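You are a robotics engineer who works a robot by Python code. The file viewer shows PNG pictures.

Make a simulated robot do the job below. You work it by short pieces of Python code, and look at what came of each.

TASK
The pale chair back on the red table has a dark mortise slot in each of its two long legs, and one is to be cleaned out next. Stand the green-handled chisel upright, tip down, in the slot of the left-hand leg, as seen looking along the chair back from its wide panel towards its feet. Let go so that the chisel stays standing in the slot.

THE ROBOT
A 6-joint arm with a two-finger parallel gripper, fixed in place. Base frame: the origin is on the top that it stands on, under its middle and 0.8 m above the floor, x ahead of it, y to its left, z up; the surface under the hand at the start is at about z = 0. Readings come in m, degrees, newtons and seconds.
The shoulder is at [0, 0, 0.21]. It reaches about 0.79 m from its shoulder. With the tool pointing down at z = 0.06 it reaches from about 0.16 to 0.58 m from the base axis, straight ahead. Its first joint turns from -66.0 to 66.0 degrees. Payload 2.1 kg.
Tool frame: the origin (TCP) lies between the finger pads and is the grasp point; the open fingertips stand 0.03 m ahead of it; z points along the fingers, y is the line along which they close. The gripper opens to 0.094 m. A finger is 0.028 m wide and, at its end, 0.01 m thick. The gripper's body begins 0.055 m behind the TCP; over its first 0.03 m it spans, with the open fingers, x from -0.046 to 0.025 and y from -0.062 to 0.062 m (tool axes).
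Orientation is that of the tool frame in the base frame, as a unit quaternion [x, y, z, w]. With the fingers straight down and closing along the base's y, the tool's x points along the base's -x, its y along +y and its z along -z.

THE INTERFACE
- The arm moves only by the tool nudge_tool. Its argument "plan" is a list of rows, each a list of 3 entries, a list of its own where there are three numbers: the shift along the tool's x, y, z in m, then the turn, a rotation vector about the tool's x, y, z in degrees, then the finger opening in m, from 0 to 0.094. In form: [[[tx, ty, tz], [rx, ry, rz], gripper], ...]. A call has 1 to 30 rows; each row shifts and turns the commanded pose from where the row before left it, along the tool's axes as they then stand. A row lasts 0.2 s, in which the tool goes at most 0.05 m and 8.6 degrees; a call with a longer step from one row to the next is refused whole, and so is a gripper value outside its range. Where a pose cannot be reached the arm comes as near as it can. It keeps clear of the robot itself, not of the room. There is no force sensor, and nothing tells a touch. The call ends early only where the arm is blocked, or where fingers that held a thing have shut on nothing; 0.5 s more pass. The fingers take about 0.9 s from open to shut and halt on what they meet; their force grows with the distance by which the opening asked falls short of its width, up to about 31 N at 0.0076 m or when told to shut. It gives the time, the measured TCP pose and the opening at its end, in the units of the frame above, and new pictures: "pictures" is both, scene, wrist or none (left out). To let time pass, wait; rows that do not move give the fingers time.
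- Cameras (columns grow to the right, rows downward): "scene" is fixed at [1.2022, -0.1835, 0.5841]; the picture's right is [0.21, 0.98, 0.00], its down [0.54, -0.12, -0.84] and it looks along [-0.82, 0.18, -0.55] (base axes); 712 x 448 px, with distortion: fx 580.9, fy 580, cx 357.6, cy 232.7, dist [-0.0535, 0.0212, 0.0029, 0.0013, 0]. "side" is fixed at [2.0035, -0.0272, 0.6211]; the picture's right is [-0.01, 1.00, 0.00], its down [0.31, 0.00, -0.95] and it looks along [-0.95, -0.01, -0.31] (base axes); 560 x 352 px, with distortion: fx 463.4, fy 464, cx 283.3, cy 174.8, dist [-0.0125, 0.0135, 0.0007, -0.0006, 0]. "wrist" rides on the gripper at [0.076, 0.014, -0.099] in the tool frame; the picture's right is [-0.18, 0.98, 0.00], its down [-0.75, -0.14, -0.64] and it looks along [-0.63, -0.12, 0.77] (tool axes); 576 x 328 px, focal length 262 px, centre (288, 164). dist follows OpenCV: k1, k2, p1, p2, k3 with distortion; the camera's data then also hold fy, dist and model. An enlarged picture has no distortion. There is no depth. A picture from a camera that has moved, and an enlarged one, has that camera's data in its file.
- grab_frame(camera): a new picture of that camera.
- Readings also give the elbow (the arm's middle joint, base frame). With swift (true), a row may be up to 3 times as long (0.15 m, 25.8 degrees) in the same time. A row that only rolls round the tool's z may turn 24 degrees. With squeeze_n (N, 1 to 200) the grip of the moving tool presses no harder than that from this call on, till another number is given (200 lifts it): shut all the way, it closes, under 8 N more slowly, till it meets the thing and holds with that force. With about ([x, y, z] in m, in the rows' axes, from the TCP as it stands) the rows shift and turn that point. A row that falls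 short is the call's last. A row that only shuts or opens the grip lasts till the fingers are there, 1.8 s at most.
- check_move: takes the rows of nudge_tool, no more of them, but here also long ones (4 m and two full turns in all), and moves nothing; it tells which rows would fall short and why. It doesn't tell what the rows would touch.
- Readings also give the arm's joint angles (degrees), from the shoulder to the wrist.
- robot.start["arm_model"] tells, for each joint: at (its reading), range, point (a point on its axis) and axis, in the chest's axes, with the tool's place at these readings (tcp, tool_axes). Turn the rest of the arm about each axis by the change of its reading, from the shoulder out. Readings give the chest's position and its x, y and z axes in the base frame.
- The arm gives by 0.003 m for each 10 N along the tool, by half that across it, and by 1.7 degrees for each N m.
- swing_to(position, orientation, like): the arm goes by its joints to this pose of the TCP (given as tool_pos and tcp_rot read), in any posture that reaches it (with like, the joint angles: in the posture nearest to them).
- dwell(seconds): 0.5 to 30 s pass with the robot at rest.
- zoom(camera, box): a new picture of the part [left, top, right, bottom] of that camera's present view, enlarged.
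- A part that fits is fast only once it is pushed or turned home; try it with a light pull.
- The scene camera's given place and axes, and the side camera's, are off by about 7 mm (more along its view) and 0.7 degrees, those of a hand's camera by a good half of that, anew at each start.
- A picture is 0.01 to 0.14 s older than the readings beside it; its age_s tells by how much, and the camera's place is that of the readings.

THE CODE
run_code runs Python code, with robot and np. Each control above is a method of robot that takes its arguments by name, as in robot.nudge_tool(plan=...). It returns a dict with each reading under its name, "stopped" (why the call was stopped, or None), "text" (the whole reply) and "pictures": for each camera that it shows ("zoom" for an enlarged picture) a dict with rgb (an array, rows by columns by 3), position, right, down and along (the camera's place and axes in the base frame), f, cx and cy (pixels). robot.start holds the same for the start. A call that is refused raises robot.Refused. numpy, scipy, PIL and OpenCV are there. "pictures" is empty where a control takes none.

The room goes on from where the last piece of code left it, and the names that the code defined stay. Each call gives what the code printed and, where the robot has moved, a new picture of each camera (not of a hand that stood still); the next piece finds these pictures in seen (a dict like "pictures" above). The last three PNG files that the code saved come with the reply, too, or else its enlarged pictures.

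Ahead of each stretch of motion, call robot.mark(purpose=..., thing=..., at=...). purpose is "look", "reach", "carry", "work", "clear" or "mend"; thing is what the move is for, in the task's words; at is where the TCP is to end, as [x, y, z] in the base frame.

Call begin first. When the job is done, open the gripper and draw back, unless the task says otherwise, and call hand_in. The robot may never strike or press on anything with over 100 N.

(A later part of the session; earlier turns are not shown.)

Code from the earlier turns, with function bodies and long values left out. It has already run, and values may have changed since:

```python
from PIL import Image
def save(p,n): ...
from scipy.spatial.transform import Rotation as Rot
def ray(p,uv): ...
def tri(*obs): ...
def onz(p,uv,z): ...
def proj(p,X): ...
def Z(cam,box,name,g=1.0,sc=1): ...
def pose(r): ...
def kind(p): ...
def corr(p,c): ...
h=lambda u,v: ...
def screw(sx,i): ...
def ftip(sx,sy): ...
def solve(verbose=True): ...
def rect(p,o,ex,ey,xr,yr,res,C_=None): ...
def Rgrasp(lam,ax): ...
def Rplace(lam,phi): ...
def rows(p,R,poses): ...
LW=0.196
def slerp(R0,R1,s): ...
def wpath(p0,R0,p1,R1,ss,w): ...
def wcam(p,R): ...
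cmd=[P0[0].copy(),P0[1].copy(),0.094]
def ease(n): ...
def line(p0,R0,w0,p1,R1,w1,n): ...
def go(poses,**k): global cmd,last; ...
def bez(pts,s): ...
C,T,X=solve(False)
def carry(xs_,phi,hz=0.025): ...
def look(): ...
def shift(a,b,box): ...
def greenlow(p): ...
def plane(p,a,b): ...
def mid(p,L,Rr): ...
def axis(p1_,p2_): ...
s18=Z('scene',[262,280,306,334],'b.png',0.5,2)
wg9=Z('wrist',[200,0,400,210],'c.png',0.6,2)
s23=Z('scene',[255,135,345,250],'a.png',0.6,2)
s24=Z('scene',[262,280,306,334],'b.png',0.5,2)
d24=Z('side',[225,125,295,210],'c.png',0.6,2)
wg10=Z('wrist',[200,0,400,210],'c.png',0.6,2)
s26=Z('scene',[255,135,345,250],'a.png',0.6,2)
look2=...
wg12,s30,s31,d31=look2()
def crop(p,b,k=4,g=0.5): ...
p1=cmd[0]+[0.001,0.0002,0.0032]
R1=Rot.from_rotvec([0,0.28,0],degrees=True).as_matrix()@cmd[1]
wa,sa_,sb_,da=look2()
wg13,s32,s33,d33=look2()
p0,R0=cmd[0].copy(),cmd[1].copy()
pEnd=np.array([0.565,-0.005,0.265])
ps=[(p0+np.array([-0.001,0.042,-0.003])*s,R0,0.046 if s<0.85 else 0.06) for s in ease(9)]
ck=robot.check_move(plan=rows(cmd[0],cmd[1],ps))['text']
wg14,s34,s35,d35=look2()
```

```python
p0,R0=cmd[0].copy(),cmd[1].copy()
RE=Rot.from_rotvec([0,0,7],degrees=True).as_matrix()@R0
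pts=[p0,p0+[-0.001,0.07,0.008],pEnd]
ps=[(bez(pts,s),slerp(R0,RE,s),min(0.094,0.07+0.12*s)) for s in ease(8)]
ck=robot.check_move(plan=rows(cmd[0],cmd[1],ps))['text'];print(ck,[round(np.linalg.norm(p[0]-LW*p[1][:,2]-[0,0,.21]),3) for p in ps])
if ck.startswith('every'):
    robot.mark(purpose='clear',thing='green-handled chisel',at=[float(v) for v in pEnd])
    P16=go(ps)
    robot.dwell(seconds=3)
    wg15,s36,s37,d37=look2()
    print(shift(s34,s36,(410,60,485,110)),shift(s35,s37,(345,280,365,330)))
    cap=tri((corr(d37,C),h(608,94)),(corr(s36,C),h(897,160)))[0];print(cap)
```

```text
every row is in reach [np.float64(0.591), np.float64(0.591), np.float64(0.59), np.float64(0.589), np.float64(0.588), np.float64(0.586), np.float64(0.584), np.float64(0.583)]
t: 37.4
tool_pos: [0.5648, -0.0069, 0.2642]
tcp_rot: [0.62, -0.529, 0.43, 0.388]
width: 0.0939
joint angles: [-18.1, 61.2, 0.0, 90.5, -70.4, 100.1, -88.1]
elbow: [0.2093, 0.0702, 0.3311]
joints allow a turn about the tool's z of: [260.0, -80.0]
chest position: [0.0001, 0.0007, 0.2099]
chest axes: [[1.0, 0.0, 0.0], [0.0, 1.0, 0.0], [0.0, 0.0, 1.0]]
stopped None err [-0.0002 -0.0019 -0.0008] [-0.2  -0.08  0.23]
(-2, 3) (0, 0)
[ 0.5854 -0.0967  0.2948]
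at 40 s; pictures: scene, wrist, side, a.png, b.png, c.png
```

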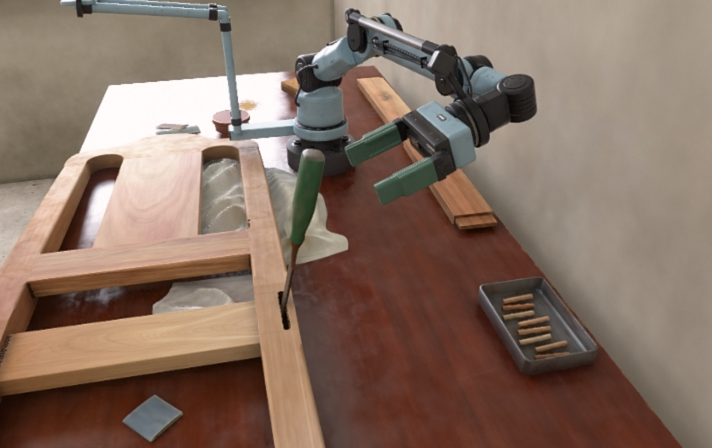

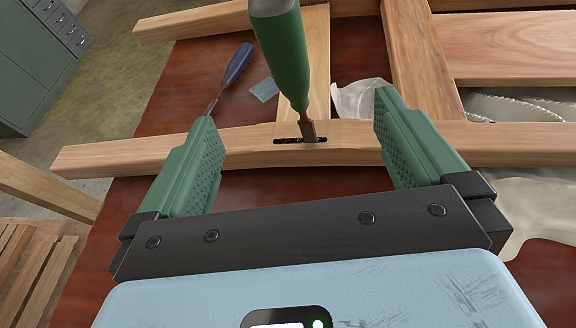

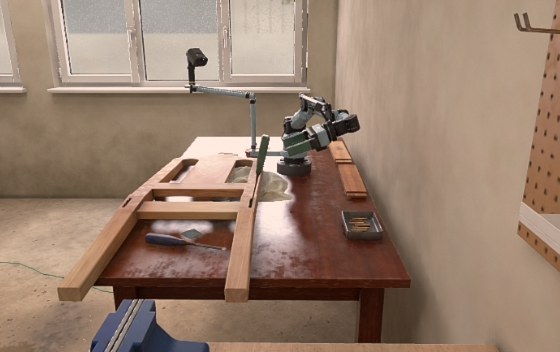

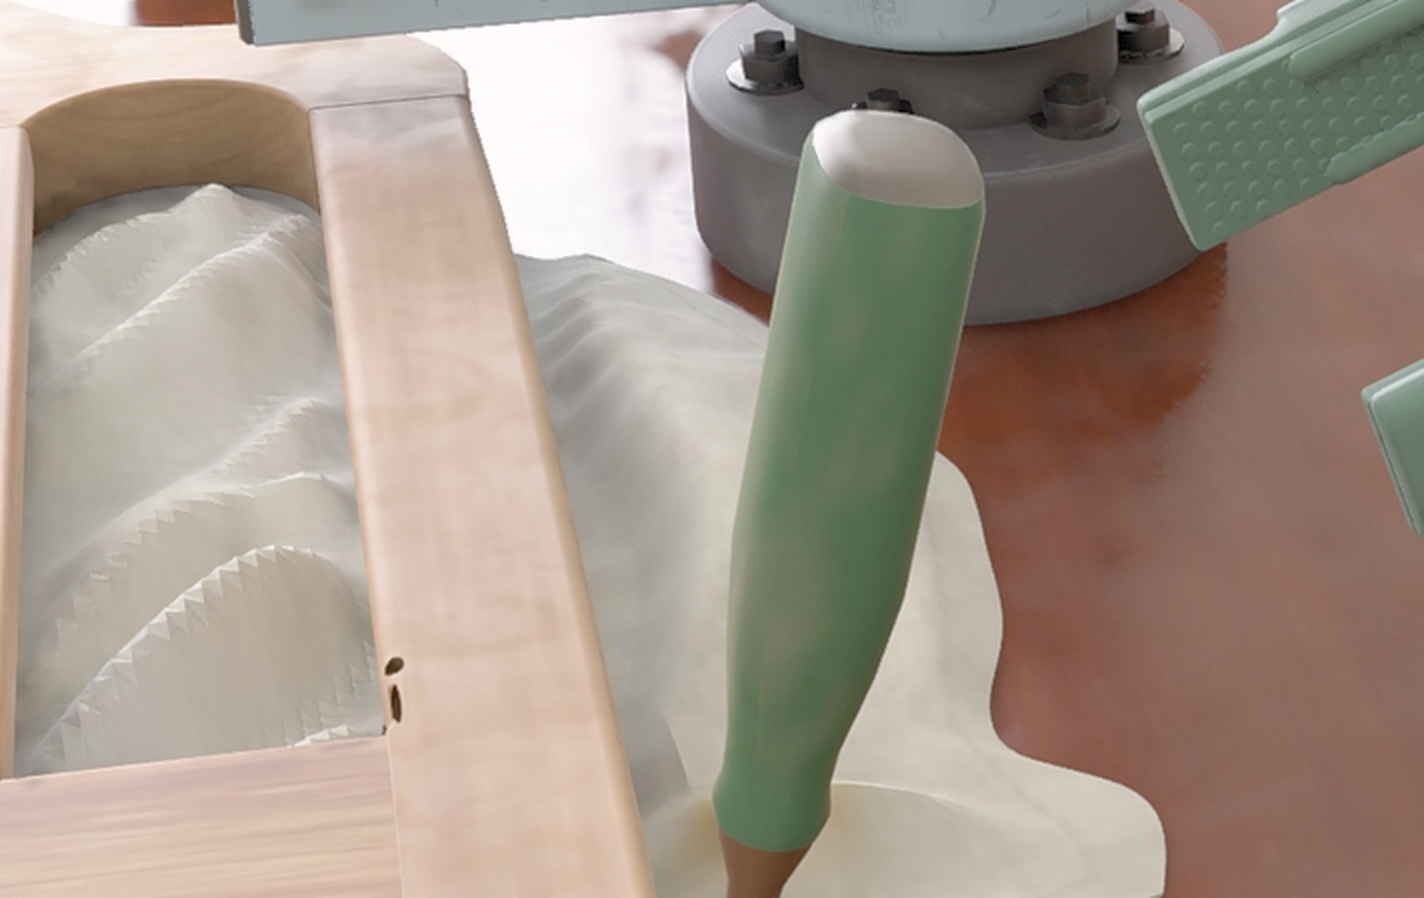

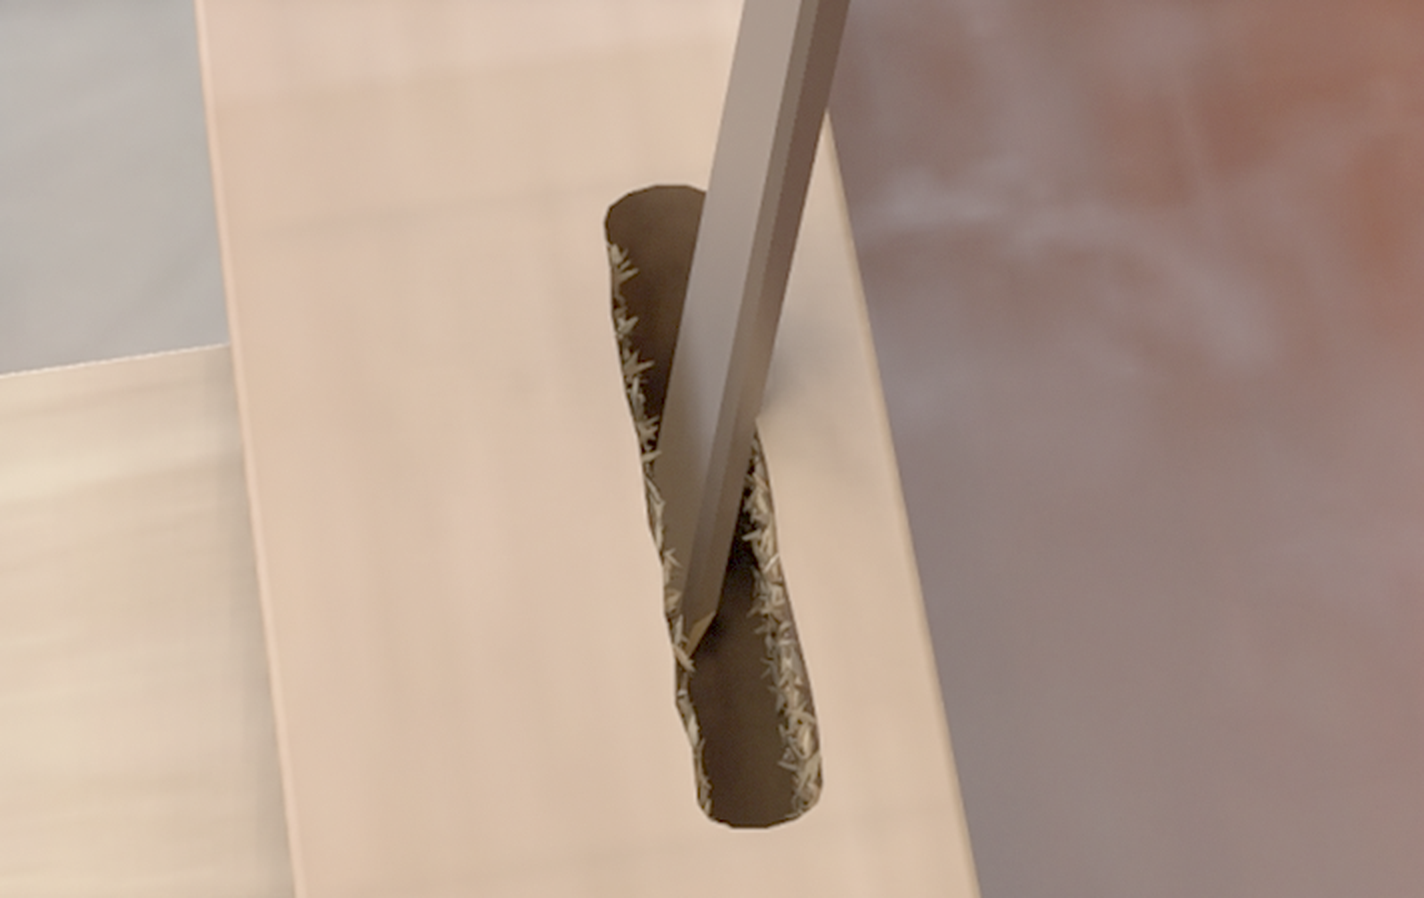

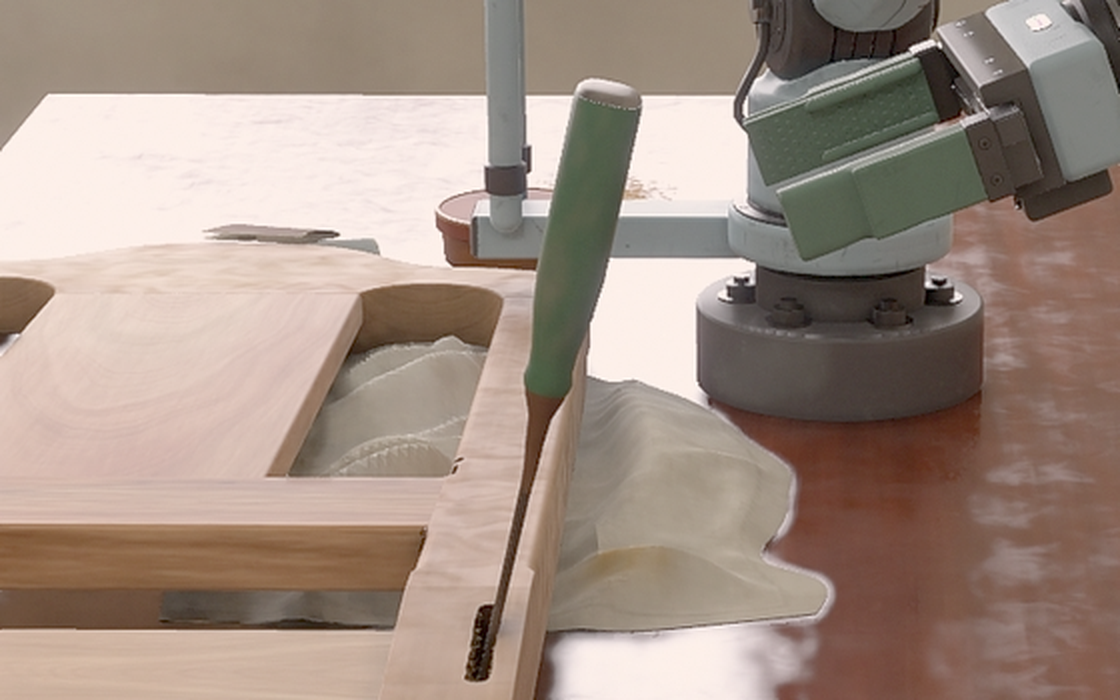

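Request:
hand_in()

```text
Handed in.
```

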